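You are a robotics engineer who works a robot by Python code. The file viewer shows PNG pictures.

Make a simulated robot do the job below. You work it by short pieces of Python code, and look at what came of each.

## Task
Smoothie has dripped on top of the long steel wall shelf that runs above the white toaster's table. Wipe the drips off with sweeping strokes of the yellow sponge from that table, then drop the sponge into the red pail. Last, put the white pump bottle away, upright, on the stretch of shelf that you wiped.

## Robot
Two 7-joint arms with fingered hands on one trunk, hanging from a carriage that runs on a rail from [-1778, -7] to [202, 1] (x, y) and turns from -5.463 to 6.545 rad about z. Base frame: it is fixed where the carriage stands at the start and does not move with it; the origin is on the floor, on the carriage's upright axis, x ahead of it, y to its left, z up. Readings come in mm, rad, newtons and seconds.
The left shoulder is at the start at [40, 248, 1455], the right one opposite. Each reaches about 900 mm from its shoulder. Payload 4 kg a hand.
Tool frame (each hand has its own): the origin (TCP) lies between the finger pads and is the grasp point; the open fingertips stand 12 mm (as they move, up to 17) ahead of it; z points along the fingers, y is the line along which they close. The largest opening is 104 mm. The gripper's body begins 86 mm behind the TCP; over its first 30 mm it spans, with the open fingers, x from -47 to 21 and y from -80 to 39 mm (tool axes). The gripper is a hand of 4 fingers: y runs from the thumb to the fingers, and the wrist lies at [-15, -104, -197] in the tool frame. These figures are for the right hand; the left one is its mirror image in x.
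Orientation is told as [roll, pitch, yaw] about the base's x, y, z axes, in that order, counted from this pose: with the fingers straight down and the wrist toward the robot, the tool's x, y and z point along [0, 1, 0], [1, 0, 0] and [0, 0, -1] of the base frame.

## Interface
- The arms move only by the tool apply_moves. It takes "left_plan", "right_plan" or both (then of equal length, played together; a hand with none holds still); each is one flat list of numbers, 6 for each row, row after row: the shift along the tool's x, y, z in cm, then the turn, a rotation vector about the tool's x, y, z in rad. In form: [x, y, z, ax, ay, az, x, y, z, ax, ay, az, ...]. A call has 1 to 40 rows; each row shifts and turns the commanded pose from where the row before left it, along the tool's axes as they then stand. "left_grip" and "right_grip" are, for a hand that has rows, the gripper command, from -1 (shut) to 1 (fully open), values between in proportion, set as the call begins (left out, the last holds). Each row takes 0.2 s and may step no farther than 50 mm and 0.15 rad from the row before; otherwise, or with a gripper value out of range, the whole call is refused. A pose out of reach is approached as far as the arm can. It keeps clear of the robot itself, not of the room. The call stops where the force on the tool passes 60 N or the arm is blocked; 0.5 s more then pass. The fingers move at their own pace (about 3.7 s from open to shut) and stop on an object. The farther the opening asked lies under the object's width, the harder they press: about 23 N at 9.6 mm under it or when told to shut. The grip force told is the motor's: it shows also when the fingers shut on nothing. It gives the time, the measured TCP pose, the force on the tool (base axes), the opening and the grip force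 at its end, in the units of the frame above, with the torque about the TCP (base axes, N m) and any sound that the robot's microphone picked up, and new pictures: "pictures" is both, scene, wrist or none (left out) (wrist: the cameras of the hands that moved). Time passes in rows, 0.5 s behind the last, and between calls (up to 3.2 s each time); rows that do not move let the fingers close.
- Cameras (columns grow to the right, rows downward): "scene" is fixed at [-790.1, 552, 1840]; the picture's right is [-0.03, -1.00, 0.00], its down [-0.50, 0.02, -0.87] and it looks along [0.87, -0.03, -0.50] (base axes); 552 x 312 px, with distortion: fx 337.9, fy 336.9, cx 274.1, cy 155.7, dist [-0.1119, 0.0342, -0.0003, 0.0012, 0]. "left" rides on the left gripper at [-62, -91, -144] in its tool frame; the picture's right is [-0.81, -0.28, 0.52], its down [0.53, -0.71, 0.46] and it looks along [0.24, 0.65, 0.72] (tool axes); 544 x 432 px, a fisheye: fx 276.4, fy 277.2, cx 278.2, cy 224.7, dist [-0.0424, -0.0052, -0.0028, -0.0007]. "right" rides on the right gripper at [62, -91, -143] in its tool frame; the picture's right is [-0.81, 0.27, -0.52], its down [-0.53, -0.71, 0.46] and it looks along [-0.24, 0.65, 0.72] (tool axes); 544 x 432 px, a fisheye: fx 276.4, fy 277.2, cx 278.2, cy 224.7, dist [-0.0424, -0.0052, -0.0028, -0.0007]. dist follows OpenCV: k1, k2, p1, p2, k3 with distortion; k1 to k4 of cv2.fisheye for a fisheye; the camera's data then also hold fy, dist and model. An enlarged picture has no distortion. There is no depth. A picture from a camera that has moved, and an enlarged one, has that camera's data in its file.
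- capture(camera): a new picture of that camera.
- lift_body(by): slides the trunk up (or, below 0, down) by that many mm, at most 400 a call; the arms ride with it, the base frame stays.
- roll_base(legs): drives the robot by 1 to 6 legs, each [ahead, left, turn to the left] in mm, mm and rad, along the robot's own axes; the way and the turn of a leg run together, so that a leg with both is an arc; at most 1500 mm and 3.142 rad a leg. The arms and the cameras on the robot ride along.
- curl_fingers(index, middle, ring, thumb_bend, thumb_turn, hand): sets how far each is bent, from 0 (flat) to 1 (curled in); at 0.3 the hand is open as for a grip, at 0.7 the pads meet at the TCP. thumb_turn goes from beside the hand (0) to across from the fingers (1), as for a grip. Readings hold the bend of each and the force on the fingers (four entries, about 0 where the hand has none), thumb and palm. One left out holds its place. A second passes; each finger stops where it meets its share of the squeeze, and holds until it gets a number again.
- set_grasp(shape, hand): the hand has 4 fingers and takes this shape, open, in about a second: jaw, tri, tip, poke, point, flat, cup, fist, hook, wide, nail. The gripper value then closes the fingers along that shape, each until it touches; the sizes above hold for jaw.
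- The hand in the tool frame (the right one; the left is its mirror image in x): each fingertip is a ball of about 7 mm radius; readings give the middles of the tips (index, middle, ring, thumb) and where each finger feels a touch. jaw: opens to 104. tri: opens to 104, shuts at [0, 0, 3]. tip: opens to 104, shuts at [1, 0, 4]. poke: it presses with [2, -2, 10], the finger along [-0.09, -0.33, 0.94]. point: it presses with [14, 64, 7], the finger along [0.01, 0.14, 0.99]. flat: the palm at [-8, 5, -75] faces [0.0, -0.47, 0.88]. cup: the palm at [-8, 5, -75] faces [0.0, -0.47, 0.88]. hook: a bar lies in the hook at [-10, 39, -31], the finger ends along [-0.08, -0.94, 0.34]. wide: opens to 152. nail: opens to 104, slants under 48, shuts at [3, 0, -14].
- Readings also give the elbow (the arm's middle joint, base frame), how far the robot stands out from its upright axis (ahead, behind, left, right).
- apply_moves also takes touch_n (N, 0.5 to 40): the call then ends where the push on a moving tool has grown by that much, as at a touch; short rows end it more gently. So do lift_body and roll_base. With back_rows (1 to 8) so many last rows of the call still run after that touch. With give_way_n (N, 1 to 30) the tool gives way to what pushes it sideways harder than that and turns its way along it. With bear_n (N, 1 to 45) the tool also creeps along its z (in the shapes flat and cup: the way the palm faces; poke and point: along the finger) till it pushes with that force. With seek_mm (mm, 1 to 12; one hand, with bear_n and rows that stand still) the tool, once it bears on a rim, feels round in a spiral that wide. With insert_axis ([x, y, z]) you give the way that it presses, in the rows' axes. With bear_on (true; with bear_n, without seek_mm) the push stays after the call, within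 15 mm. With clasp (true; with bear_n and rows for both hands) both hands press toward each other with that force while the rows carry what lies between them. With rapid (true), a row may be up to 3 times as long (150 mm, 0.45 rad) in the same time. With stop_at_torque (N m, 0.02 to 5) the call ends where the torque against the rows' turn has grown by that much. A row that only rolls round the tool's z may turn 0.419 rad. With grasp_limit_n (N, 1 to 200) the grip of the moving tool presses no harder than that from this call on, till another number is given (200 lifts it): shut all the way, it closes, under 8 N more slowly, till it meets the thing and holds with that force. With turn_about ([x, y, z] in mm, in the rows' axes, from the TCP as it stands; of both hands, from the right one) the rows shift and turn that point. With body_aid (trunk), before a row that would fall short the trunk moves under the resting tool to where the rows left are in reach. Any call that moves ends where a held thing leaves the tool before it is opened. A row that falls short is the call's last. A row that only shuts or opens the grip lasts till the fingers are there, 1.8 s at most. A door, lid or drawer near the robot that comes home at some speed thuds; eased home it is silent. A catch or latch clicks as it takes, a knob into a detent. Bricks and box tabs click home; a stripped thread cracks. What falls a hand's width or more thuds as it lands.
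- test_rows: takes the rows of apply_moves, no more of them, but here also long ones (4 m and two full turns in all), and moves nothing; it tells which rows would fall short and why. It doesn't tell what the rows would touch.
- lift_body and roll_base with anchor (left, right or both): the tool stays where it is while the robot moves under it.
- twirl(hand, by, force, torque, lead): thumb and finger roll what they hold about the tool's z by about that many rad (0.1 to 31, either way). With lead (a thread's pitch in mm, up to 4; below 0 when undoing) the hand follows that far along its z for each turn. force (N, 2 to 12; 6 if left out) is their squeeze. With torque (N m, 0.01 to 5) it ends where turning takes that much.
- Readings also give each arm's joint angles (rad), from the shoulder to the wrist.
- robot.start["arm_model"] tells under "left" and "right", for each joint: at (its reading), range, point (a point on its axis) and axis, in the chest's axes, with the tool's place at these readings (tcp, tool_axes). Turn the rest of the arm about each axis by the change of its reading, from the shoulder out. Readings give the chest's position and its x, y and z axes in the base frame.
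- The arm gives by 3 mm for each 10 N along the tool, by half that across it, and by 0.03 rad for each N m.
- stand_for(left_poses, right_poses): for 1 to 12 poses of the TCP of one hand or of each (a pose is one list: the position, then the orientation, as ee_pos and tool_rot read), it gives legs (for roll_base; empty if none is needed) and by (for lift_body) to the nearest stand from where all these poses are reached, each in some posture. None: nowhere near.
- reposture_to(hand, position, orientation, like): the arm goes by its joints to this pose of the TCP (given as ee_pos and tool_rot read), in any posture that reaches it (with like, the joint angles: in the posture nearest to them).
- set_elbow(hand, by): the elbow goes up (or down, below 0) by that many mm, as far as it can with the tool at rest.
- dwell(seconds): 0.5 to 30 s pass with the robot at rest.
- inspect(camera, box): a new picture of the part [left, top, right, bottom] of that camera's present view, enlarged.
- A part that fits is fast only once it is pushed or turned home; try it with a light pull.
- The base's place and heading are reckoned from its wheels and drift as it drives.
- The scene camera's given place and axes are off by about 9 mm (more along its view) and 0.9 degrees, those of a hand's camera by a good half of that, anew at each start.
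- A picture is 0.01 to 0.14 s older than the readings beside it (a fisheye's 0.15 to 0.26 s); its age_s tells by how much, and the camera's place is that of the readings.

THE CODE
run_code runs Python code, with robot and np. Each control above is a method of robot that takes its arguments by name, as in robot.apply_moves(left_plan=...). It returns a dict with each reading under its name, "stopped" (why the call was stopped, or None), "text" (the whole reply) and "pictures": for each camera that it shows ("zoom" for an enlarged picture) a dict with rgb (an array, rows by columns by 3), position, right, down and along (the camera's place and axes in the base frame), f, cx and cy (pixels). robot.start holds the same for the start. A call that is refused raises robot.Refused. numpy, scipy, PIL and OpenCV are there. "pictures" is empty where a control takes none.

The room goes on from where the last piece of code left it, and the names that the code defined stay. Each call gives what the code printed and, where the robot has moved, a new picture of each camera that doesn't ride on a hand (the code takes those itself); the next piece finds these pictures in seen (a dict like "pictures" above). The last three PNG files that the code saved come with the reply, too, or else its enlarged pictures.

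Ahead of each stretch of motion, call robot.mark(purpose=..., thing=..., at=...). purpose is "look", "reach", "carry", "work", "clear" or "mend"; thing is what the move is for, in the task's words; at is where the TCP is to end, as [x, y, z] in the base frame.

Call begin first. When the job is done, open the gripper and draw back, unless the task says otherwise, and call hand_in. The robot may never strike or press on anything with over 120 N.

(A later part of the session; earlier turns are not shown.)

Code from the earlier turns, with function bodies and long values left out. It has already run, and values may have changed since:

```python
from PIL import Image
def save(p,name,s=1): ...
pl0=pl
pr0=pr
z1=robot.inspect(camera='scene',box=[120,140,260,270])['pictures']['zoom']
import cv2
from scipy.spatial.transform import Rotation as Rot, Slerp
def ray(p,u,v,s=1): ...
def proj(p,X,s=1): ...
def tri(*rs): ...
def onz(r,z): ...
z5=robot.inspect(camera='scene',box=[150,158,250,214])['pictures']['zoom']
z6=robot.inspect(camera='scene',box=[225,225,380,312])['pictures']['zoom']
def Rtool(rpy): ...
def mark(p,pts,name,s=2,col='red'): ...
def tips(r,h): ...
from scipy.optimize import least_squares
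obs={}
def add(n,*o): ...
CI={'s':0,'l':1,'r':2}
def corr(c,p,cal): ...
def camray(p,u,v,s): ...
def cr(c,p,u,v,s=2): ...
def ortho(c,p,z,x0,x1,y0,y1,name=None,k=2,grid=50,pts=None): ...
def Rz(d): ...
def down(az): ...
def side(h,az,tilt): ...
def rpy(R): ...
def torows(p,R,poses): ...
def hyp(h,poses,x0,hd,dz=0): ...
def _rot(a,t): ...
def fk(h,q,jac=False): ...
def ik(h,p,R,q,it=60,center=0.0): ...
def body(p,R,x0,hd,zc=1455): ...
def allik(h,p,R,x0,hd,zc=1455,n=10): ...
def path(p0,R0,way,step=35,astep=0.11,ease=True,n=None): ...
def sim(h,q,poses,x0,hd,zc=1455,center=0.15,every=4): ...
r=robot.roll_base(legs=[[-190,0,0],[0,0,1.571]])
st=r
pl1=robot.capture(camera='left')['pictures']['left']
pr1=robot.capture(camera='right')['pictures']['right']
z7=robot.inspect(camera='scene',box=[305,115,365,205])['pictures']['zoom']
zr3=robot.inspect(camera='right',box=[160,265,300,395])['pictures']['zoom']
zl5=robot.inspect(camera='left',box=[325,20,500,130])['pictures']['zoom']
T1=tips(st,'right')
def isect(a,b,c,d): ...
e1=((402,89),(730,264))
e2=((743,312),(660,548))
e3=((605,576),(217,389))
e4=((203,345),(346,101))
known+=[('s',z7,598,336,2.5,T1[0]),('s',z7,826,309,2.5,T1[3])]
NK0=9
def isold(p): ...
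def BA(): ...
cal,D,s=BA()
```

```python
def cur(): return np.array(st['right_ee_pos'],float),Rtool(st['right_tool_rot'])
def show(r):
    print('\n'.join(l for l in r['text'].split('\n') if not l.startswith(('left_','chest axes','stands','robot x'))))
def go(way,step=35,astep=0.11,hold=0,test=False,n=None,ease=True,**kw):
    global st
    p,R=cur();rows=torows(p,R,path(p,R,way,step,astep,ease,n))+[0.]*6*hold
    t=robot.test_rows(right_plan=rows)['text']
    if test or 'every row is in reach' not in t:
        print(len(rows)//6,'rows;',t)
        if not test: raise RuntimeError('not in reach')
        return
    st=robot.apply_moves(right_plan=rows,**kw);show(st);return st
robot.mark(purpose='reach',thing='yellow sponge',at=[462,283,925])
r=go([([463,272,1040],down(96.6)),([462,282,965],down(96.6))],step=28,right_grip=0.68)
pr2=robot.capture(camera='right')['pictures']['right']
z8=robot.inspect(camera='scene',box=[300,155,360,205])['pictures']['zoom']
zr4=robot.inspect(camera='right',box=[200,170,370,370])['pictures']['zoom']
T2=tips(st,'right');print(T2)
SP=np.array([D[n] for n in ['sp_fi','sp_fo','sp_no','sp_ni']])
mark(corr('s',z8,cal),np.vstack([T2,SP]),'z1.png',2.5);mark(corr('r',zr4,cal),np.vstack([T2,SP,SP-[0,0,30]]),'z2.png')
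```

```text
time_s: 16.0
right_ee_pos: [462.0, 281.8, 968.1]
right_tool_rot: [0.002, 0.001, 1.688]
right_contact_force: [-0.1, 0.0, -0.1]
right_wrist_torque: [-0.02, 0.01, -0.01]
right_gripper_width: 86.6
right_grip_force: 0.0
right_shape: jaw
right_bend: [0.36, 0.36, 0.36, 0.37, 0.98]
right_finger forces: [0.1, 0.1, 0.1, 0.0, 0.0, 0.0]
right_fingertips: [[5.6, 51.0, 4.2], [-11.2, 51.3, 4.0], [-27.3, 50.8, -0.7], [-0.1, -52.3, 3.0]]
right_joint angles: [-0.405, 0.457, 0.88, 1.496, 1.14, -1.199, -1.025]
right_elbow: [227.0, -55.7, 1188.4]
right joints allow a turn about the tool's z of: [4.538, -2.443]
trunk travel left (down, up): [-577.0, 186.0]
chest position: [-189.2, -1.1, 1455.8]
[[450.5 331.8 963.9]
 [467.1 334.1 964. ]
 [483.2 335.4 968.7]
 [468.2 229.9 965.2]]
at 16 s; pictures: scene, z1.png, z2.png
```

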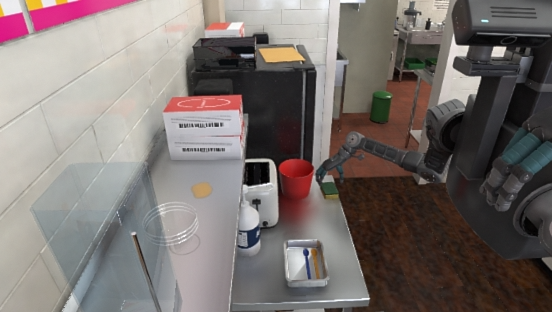

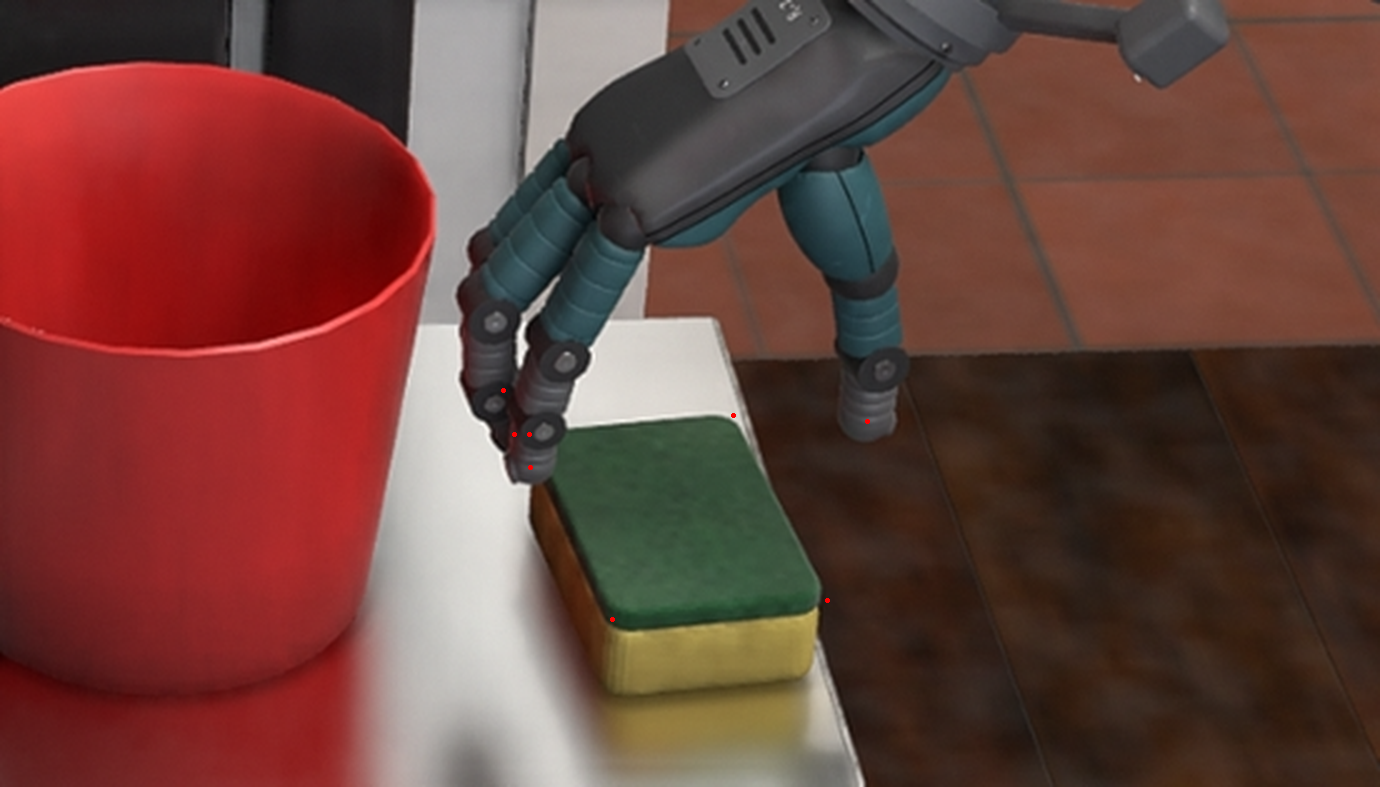

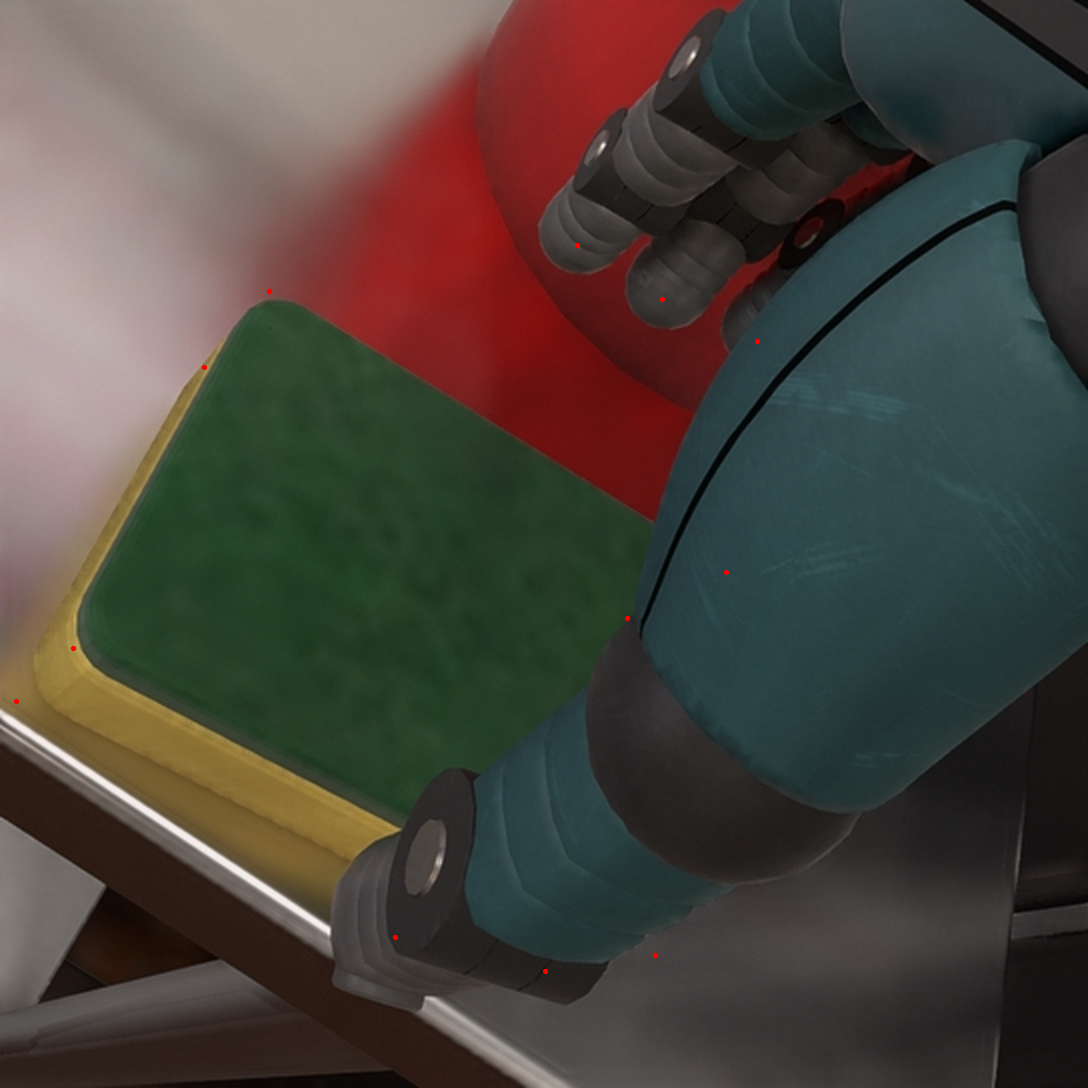

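```python
cmd=(np.array([462,282,965.]),down(96.6))
_C=np.stack([pr1['right'],pr1['down'],pr1['along']],1);_R=Rtool([0,-0.001,1.68]);_Rc=_R.T@_C;_pc=_R.T@(pr1['position']-np.array([462.8,263.8,1129.9]))
def meas():
    p=robot.capture(camera='right')['pictures']['right'];C=np.stack([p['right'],p['down'],p['along']],1)
    R=Rot.from_matrix(C@_Rc.T).as_matrix();return p['position']-R@_pc,R
def cur(): return meas()
print(meas()[0],rpy(meas()[1])*57.3)
r=go([([463,283.5,922],down(96.6))],step=16)
st=robot.apply_moves(right_plan=[0.]*6*2,right_grip=-1);show(st)
print(meas()[0])
z8=robot.inspect(camera='scene',box=[300,165,360,205])['pictures']['zoom']
zr4=robot.inspect(camera='right',box=[200,170,370,370])['pictures']['zoom']
save(z8,'z1.png',2);save(zr4,'z2.png',1.5)
```

```text
[462.4 282.7 967.7] [ 0.3 -0.  96.7]
time_s: 17.3
right_ee_pos: [462.8, 283.0, 920.6]
right_tool_rot: [-0.007, 0.0, 1.689]
right_contact_force: [-0.2, -0.5, 0.1]
right_wrist_torque: [0.03, 0.02, 0.01]
right_gripper_width: 86.6
right_grip_force: 0.0
right_shape: jaw
right_bend: [0.36, 0.36, 0.36, 0.37, 0.98]
right_finger forces: [0.1, 0.1, 0.0, 0.0, 0.0, 0.0]
right_fingertips: [[5.6, 51.0, 4.2], [-11.2, 51.3, 4.0], [-27.3, 50.8, -0.7], [-0.1, -52.3, 3.0]]
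right_joint angles: [-0.358, 0.443, 0.833, 1.368, 1.134, -1.117, -1.122]
right_elbow: [222.6, -39.0, 1182.8]
right joints allow a turn about the tool's z of: [4.363, -2.269]
trunk travel left (down, up): [-577.0, 186.0]
chest position: [-189.2, -1.0, 1455.8]
time_s: 22.0
right_ee_pos: [463.6, 283.5, 920.8]
right_tool_rot: [-0.007, 0.002, 1.689]
right_contact_force: [0.2, -0.3, 1.8]
right_mean force: [0.08, 0.13, 0.64]
right_wrist_torque: [-0.1, -0.01, 0.04]
right_gripper_width: 5.7
right_grip_force: 23.0
right_shape: jaw
right_bend: [0.71, 0.72, 0.71, 0.55, 0.98]
right_finger forces: [0.0, 0.1, 0.1, 0.0, 0.1, 0.1]
right_fingertips: [[5.5, -0.7, 2.2], [-9.2, -2.1, 3.4], [-27.8, 1.8, 2.4], [4.2, -31.1, 1.9]]
right_joint angles: [-0.358, 0.445, 0.833, 1.368, 1.133, -1.119, -1.121]
right_elbow: [222.6, -39.0, 1182.8]
right joints allow a turn about the tool's z of: [4.363, -2.269]
trunk travel left (down, up): [-577.0, 186.0]
chest position: [-189.0, -1.0, 1455.8]
[464.1 283.2 921.5]
at 22 s; pictures: scene, z1.png, z2.png
```

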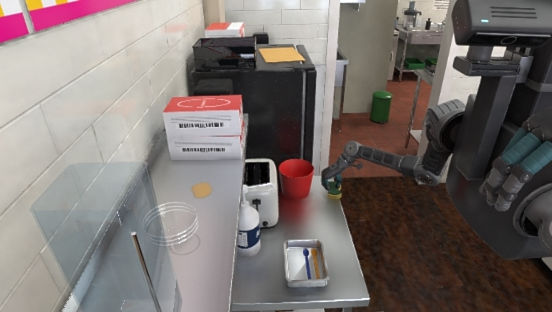

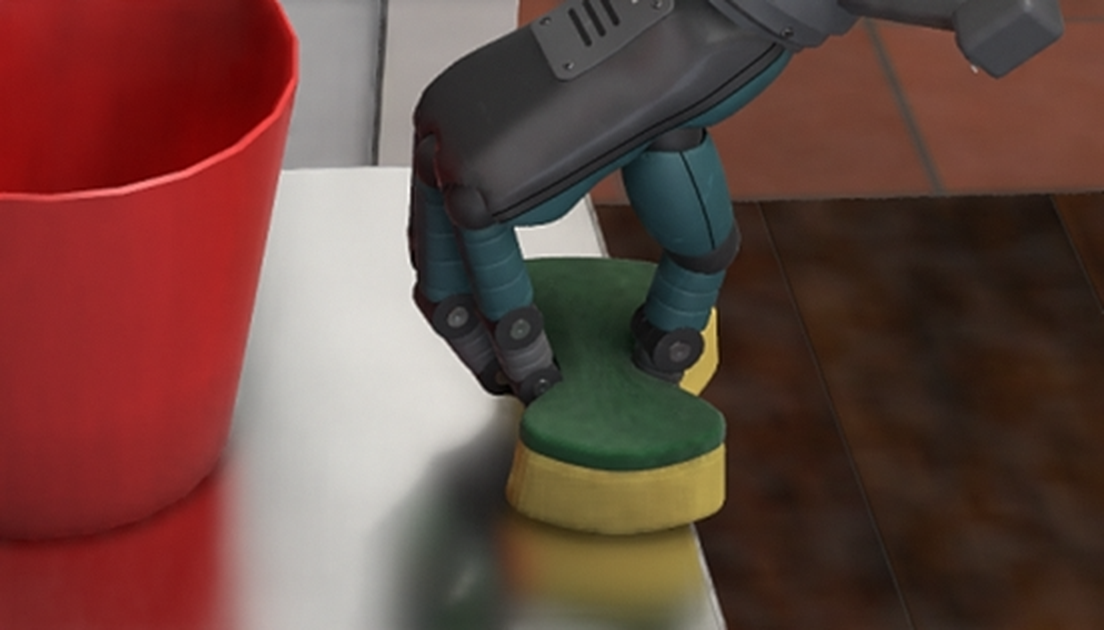

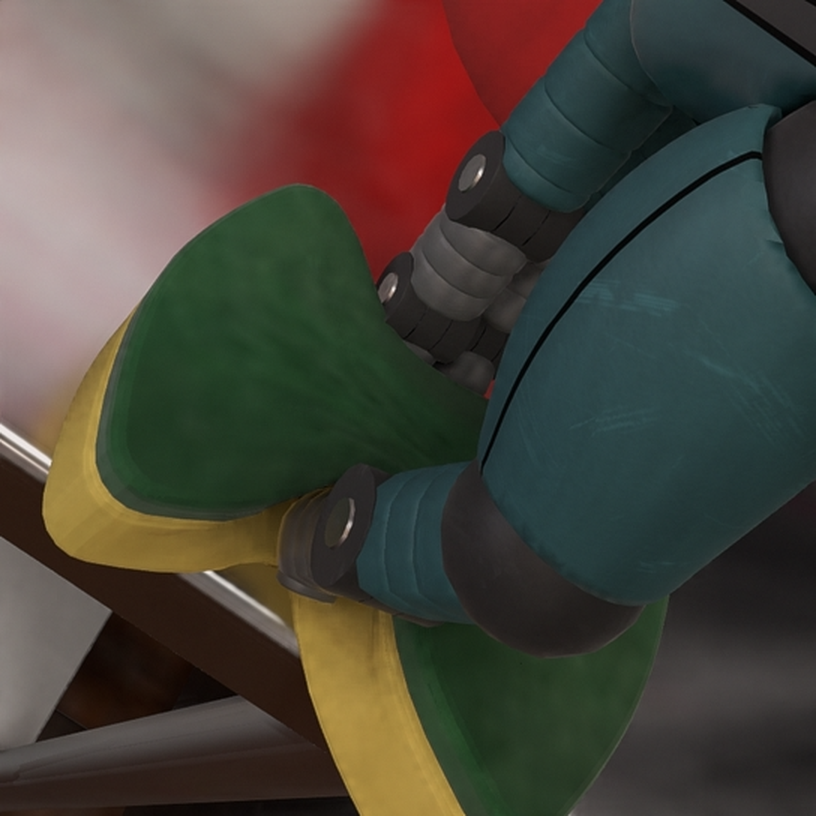

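```python
carry=[([452,286,1075],down(96.6)),([370,440,1200],down(94)),([200,540,1340],down(92)),([45,590,1372],down(90)),([38,700,1365],down(90)),([40,752,1340],down(90))]
p,R=cur()
print(robot.test_rows(right_plan=torows(p,R,carry+[([40,752,1315],down(90)),([-125,752,1315],down(90)),([-125,782,1315],down(90)),([40,782,1315],down(90))]))['text'])
qq=sim('right',np.array(st['right_joint angles']),path(p,R,carry),-189,90.25,center=0.05)
go(carry,test=True)
print([onz(cr('s',z5,*a),1300.5) for a in [(458,345),(630,268),(697,350),(530,448)]])
print('bowl rim',tri(cr('s',z1,463,380),cr('l',zl5,68,860)))
```

```text
every row is in reach
right fingertips at the last pose, as now bent (base frame): [[33.0, 780.0, 1311.0], [49.0, 779.0, 1310.0], [67.0, 783.0, 1312.0], [35.0, 750.0, 1312.0]]
0 [464.  283.2 933.4] [-0.37  0.45  0.85  1.4   1.14 -1.14 -1.09] m 0.78 e 0.000 [ 222.1  -41.4 1185.1]
4 [ 454.3  285.4 1060.2] [-0.48  0.5   0.97  1.72  1.16 -1.34 -0.83] m 0.66 e 0.000 [ 238.5  -67.3 1205.3]
8 [ 413.6  365.6 1150.9] [-0.37  0.67  0.86  1.87  1.1  -1.43 -0.48] m 0.58 e 0.000 [ 278.3  -25.9 1223.3]
12 [ 349.8  458.9 1223.2] [-0.13  0.9   0.57  1.9   1.06 -1.44 -0.12] m 0.57 e 0.000 [ 323.    43.3 1263.7]
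16 [ 259.2  513.6 1307.8] [ 0.29  1.15  0.11  1.94  1.12 -1.46  0.26] m 0.54 e 0.000 [ 356.2  108.4 1339. ]
20 [ 140.8  555.6 1355.3] [ 0.88  0.97 -0.42  1.94  0.99 -1.65  0.53] m 0.36 e 0.000 [ 319.   209.2 1352.8]
24 [  41.3  619.4 1371.1] [ 1.17  0.69 -0.71  1.72  0.84 -1.69  0.64] m 0.32 e 0.000 [ 249.2  293.  1373.4]
28 [  39.3  742.  1346.4] [ 1.34  0.46 -0.85  1.14  0.79 -1.43  0.44] m 0.57 e 0.000 [ 181.9  338.9 1405.9]
29 [  40.  752. 1340.] [ 1.35  0.44 -0.86  1.08  0.79 -1.4   0.42] m 0.61 e 0.000 [ 175.4  342.  1408.4]
30 rows; every row is in reach
right fingertips at the last pose, as now bent (base frame): [[33.0, 750.0, 1336.0], [49.0, 749.0, 1335.0], [67.0, 753.0, 1337.0], [35.0, 720.0, 1337.0]]
[array([ -35.4,  780.7, 1300.5]), array([  -2.1,  741.8, 1300.5]), array([ -39.9,  719. , 1300.5]), array([ -79.6,  754.6, 1300.5])]
bowl rim (array([-234.3,  782.8, 1362.8]), [2.6, 2.6])
at 22 s; pictures: scene
```

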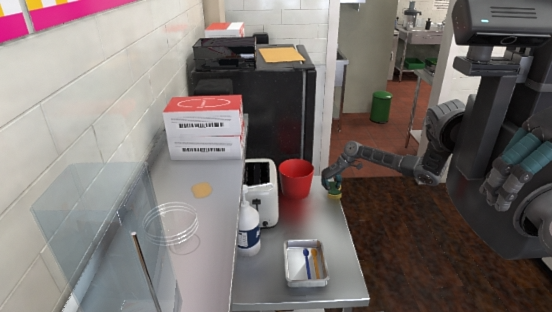

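```python
carry=[([452,286,1075],down(96.6)),([370,440,1200],down(94)),([200,535,1340],down(92)),([40,590,1372],down(90)),([28,700,1365],down(90)),([30,752,1342],down(90))]
robot.mark(purpose='carry',thing='yellow sponge',at=[30,752,1342])
r=go(carry,step=34,hold=1)
z9=robot.inspect(camera='scene',box=[140,105,290,225])['pictures']['zoom']
zl6=robot.inspect(camera='left',box=[380,25,480,105])['pictures']['zoom']
pr3=robot.capture(camera='right')['pictures']['right']
save(z9,'z1.png',2.4);save(zl6,'z2.png',1.8);save(pr3,'r.png',2)
```

```text
time_s: 29.0
right_ee_pos: [31.1, 751.3, 1342.8]
right_tool_rot: [-0.004, -0.008, 1.567]
right_contact_force: [0.7, -0.2, 0.0]
right_wrist_torque: [0.01, 0.02, 0.0]
right_gripper_width: 3.8
right_grip_force: 23.0
right_shape: jaw
right_bend: [0.71, 0.72, 0.71, 0.55, 0.98]
right_finger forces: [0.0, 0.0, 0.1, 0.0, 0.0, 0.1]
right_fingertips: [[5.9, 0.3, 3.0], [-10.5, -0.4, 3.8], [-27.8, 1.8, 2.4], [5.4, -28.6, 2.6]]
right_joint angles: [1.258, 0.33, -0.623, 1.084, 0.576, -1.48, 0.349]
right_elbow: [147.0, 345.6, 1380.5]
right joints allow a turn about the tool's z of: [1.222, -1.047]
trunk travel left (down, up): [-577.0, 186.0]
chest position: [-187.1, -2.1, 1454.8]
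at 29 s; pictures: scene, z1.png, z2.png, r.png
```

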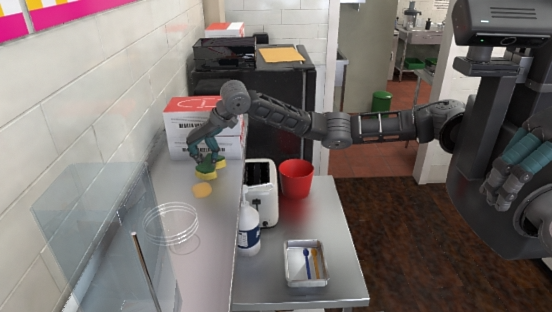

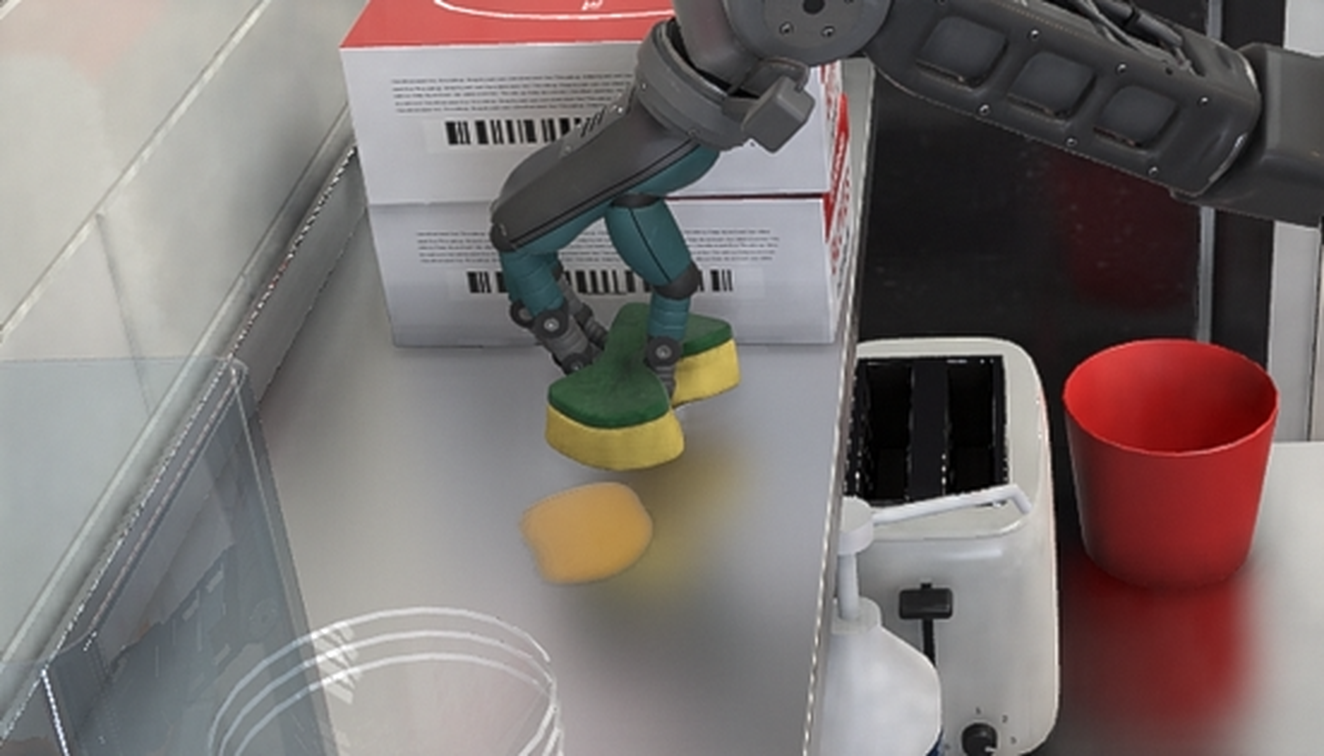

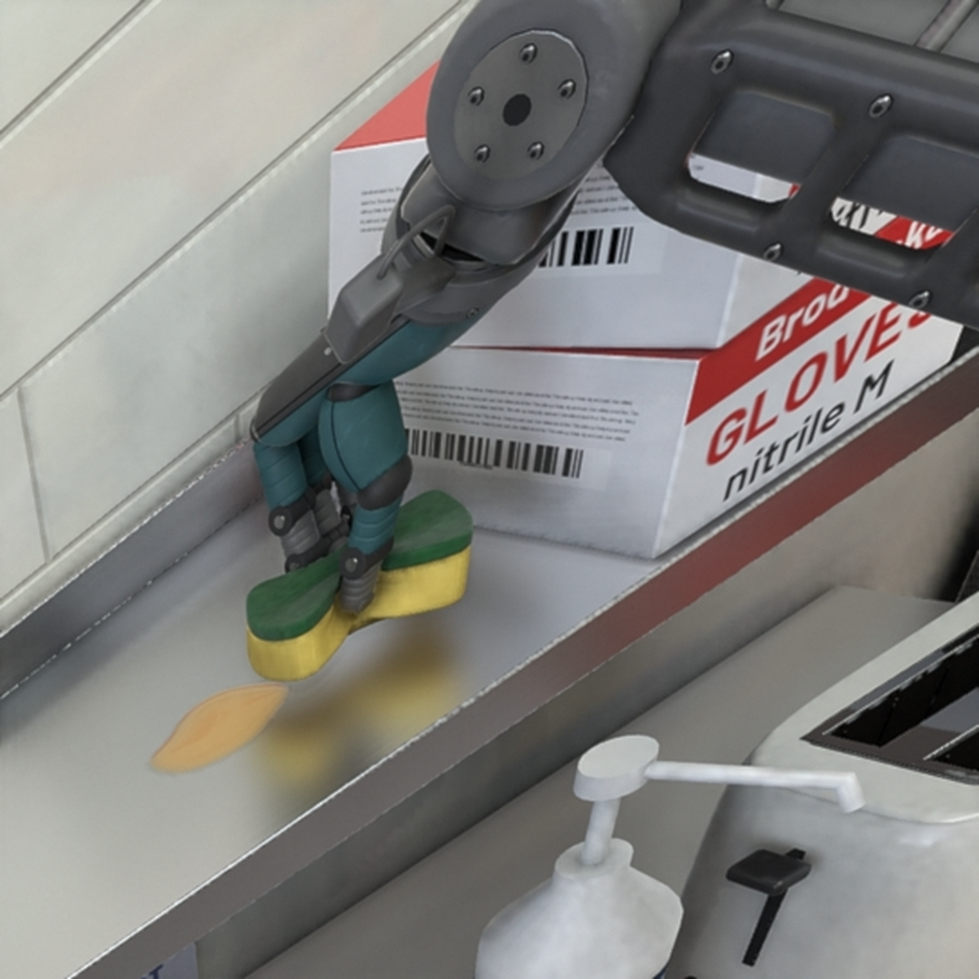

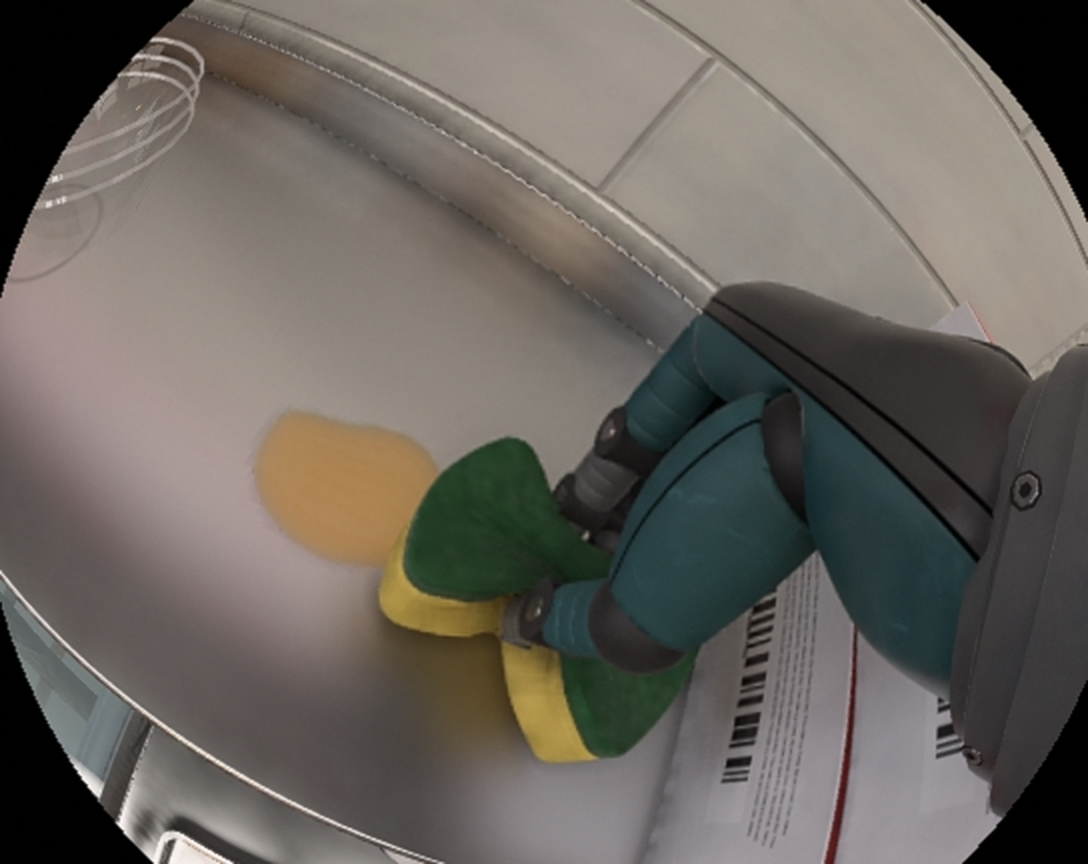

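```python
print(meas()[0])
ortho('r',pr3,1354,-60,130,660,800,'o1.png',k=5,grid=20)
ortho('r',pr3,1300.5,-280,150,620,900,'o2.png',k=2.5,grid=25)
ortho('s',z9,1354,-300,150,640,880,'o3.png',k=2.5,grid=25)
```

```text
[  29.2  752.  1341.9]
at 29 s; pictures: o1.png, o2.png, o3.png
```

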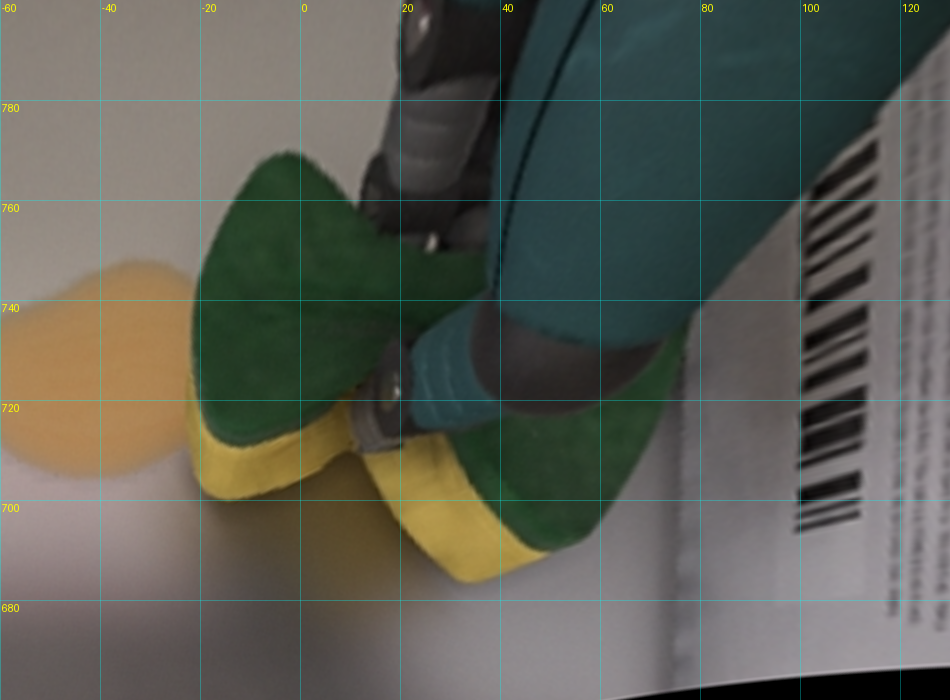

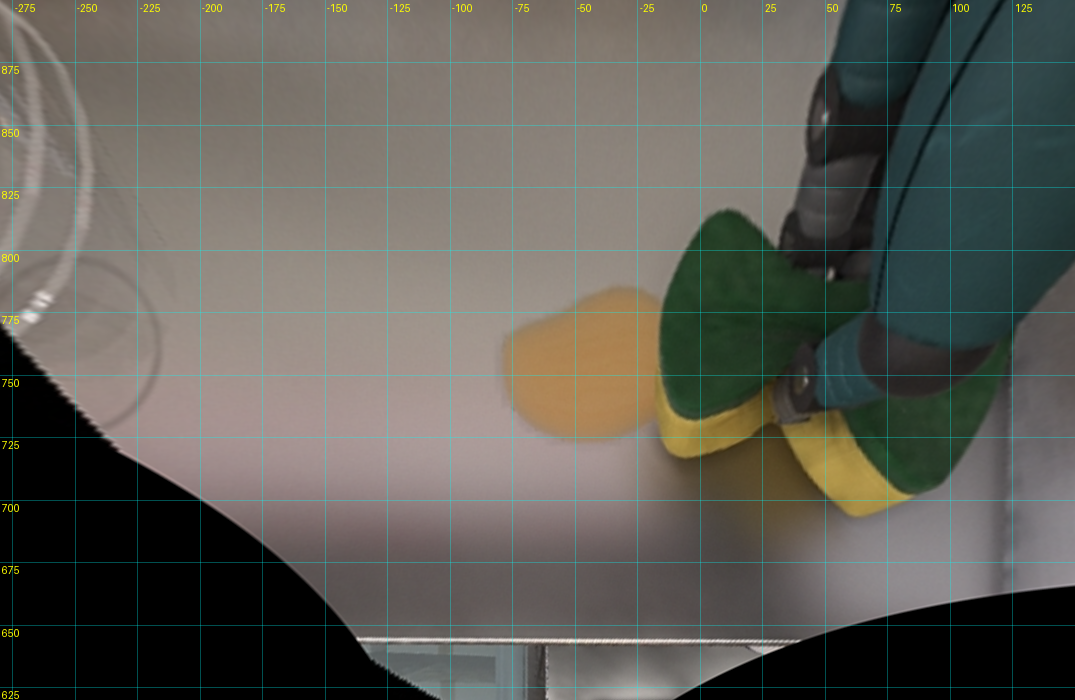

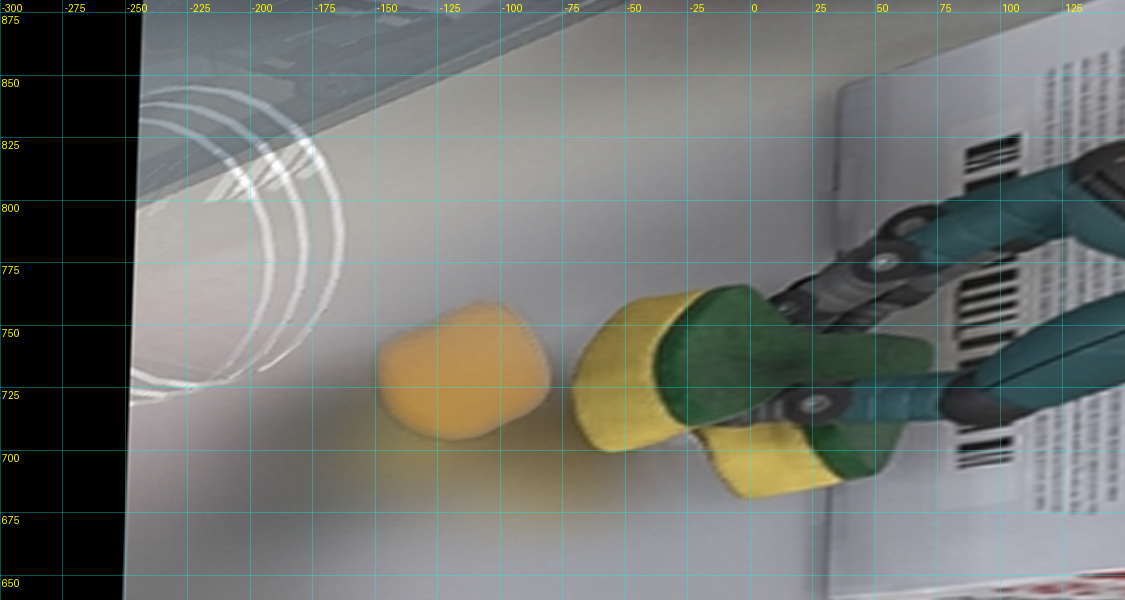

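```python
robot.mark(purpose='work',thing='smoothie drips on the shelf',at=[40,750,1314])
r=go([([40,750,1313],down(90))],step=5,ease=False,hold=3,touch_n=4)
print(meas()[0])
zl6=robot.inspect(camera='left',box=[400,45,460,90])['pictures']['zoom']
z9=robot.inspect(camera='scene',box=[175,145,255,205])['pictures']['zoom']
save(z9,'z1.png',2);save(zl6,'z2.png',1.8)
```

```text
time_s: 30.9
right_ee_pos: [37.7, 749.9, 1322.6]
right_tool_rot: [-0.004, 0.0, 1.566]
right_contact_force: [-1.1, -0.1, 1.1]
right_wrist_torque: [-0.04, 0.0, 0.02]
right_gripper_width: 3.8
right_grip_force: 22.7
right_shape: jaw
right_bend: [0.71, 0.72, 0.71, 0.55, 0.97]
right_finger forces: [0.1, 0.1, 0.0, 0.0, 0.0, 0.1]
right_fingertips: [[5.9, 0.3, 3.0], [-10.5, -0.4, 3.8], [-27.2, 2.3, 1.6], [5.4, -28.6, 2.6]]
right_joint angles: [1.223, 0.344, -0.618, 1.096, 0.576, -1.463, 0.346]
right_elbow: [151.3, 343.2, 1373.5]
right joints allow a turn about the tool's z of: [1.222, -1.047]
trunk travel left (down, up): [-577.0, 186.0]
chest position: [-187.1, -2.0, 1454.8]
stopped in row 7 (right hand): the force on the tool changed by as much as was asked; the commanded pose now lies on the row's line, as far along as the tool got
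[  36.3  752.  1323.2]
at 31 s; pictures: scene, z1.png, z2.png
```

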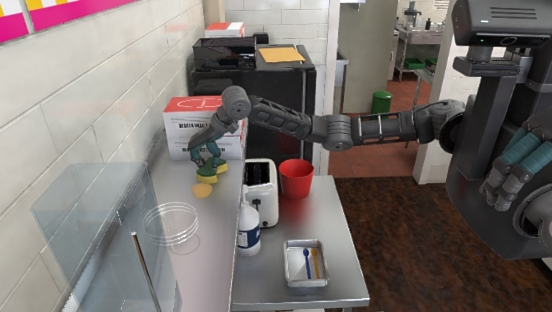

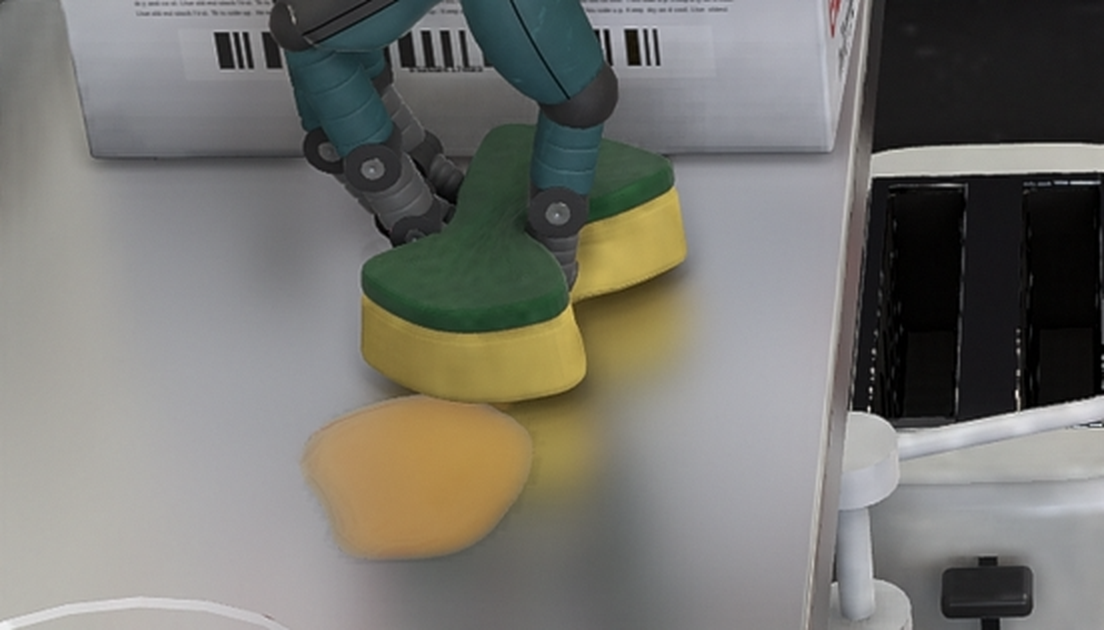

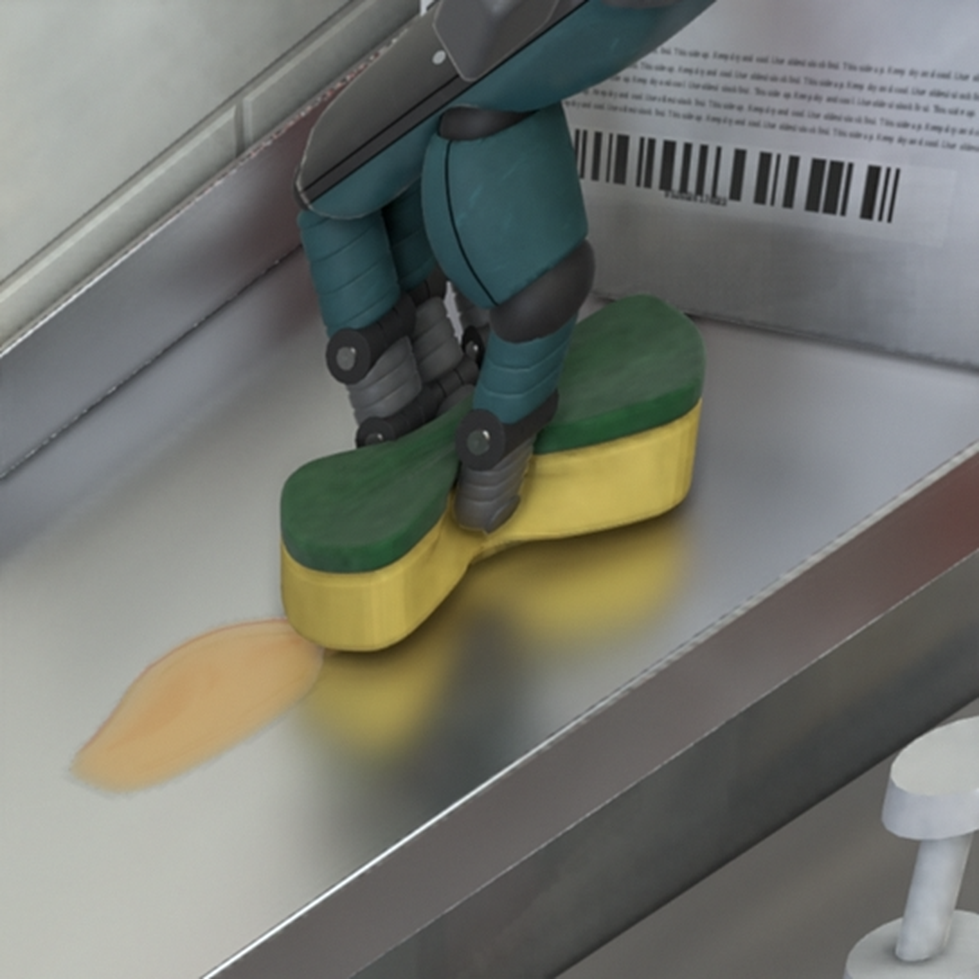

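```python
def strokes(ends,n=8,lead=3,force=5):
    global st
    p,R=cur();poses=[(p,R)]*lead;a=p.copy()
    for e in ends:
        b=np.array([e[0],e[1],p[2]])
        for i in range(1,n+1):
            u=i/n;s=0.5*(0.5-0.5*np.cos(np.pi*u))+0.5*u;sy=min(1,u*4)
            poses.append((np.array([a[0]+(b[0]-a[0])*s,a[1]+(b[1]-a[1])*sy,p[2]]),R))
        a=b
    rows=torows(p,R,poses);t=robot.test_rows(right_plan=rows)['text']
    assert 'every row is in reach' in t,t
    st=robot.apply_moves(right_plan=rows,bear_n=force);show(st)
def look():
    global zl6,z9,pr3
    zl6=robot.inspect(camera='left',box=[385,45,460,100])['pictures']['zoom']
    z9=robot.inspect(camera='scene',box=[165,150,255,220])['pictures']['zoom']
    pr3=robot.capture(camera='right')['pictures']['right']
    save(z9,'z1.png',2);save(zl6,'z2.png',1.6);save(pr3,'r.png',1.8)
robot.mark(purpose='work',thing='smoothie drips on the shelf',at=[40,767,1318])
strokes([(-102,750),(40,767),(-102,784),(40,767)])
look()
```

```text
time_s: 38.4
right_ee_pos: [38.9, 766.5, 1319.5]
right_tool_rot: [0.0, 0.004, 1.572]
right_contact_force: [-1.6, -0.8, 5.9]
right_wrist_torque: [-0.12, 0.0, -0.04]
right_gripper_width: 3.7
right_grip_force: 23.4
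right_shape: jaw
right_bend: [0.71, 0.72, 0.71, 0.55, 0.97]
right_finger forces: [0.0, 0.1, 0.1, 0.0, 0.1, 0.1]
right_fingertips: [[5.9, 0.3, 3.0], [-10.5, -0.4, 3.8], [-27.9, 1.2, 1.4], [7.5, -29.1, 2.7]]
right_joint angles: [1.241, 0.283, -0.557, 0.988, 0.518, -1.431, 0.281]
right_elbow: [134.4, 348.6, 1376.8]
right joints allow a turn about the tool's z of: [1.047, -0.873]
trunk travel left (down, up): [-577.0, 186.0]
chest position: [-187.1, -1.7, 1454.8]
at 38 s; pictures: scene, z1.png, z2.png, r.png
```

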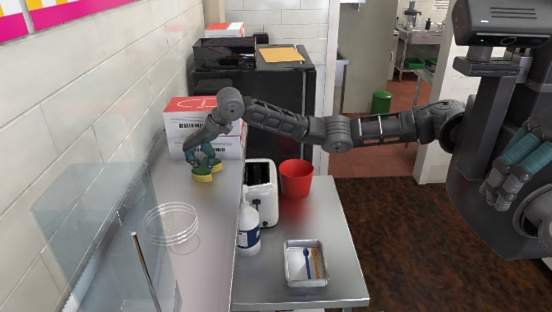

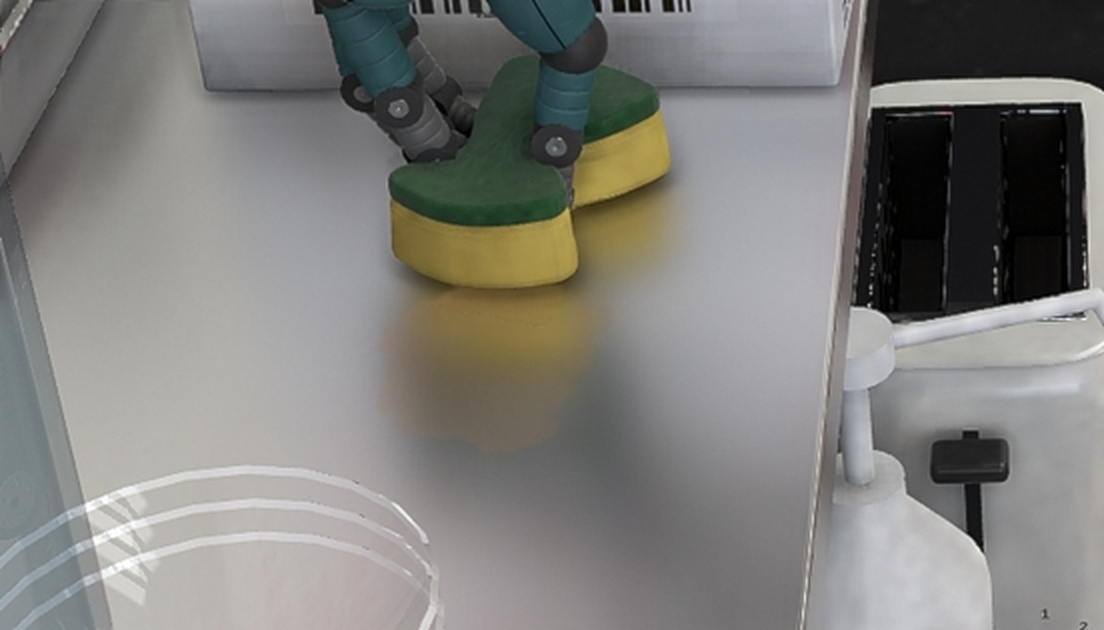

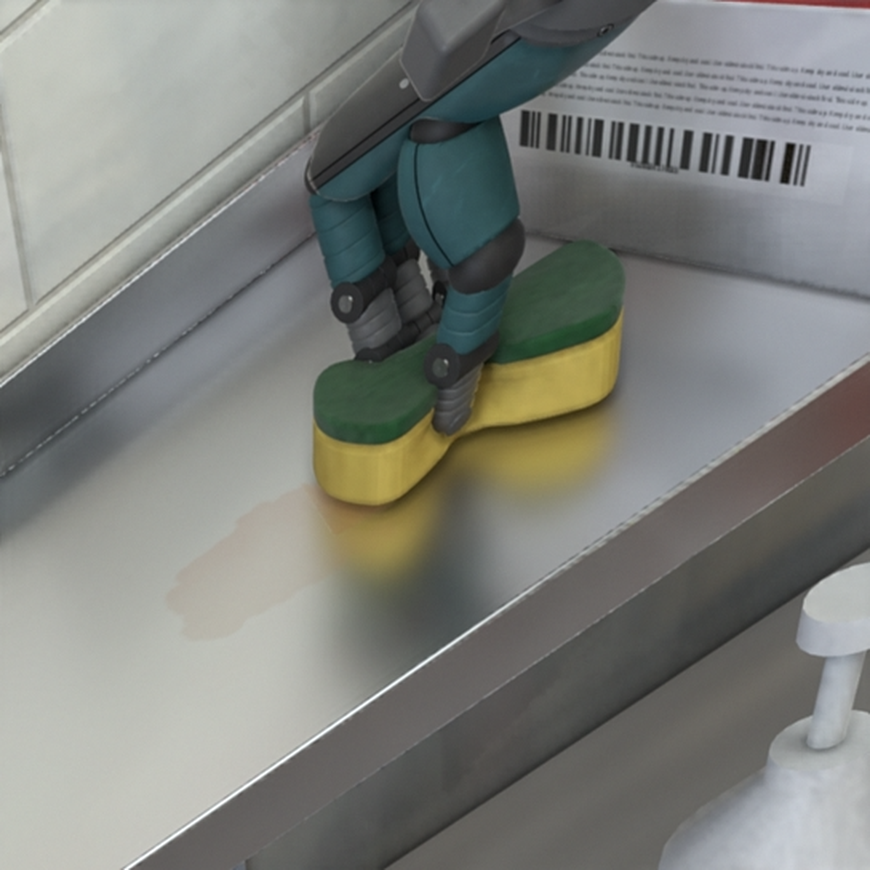

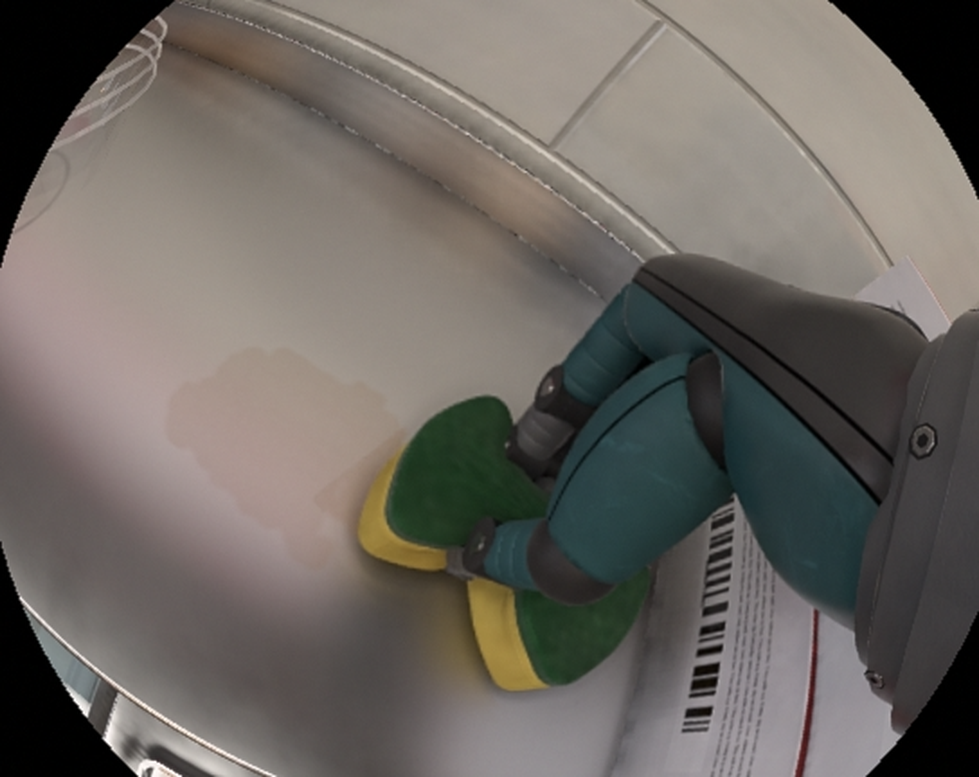

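```python
def film(name,p=None,c='r'):
    im=np.array(ortho(c,p or pr3,1300.5,-200,125,640,860,None,k=3,grid=1000)).astype(np.float32)
    im2=cv2.GaussianBlur(im,(0,0),2.5);v=(im2[...,0]-im2[...,2])/(im2.sum(2)+1)
    hp=v-cv2.GaussianBlur(np.clip(v,0,0.06),(0,0),30)
    g=np.clip(128+hp*12000,0,255).astype(np.uint8)
    a=np.array(ortho(c,p or pr3,1300.5,-200,125,640,860,None,k=3,grid=25))
    Image.fromarray(np.vstack([a,np.dstack([g]*3)])).save(name)
film('f0.png')
robot.mark(purpose='work',thing='smoothie drips on the shelf',at=[42,767,1318])
strokes([(-105,748),(42,764),(-105,785),(42,770)],lead=1,force=6)
look();film('f1.png');Image.open('f0.png').save('f0b.png');save(z9,'z1.png',2)
```

```text
time_s: 45.4
right_ee_pos: [42.5, 770.5, 1320.4]
right_tool_rot: [0.0, 0.003, 1.572]
right_contact_force: [-2.3, 0.4, 5.6]
right_wrist_torque: [-0.12, 0.06, -0.06]
right_gripper_width: 3.7
right_grip_force: 23.0
right_shape: jaw
right_bend: [0.71, 0.72, 0.71, 0.55, 0.96]
right_finger forces: [0.1, 0.0, 0.0, 0.1, 0.0, 0.1]
right_fingertips: [[5.6, 0.7, 2.7], [-10.5, -0.4, 3.8], [-27.9, 1.2, 1.4], [8.8, -28.7, 3.3]]
right_joint angles: [1.234, 0.253, -0.496, 0.958, 0.466, -1.429, 0.243]
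right_elbow: [128.1, 348.6, 1375.1]
right joints allow a turn about the tool's z of: [1.047, -0.873]
trunk travel left (down, up): [-577.0, 186.0]
chest position: [-187.2, -1.7, 1454.8]
at 45 s; pictures: scene, f1.png, f0b.png, z1.png
```

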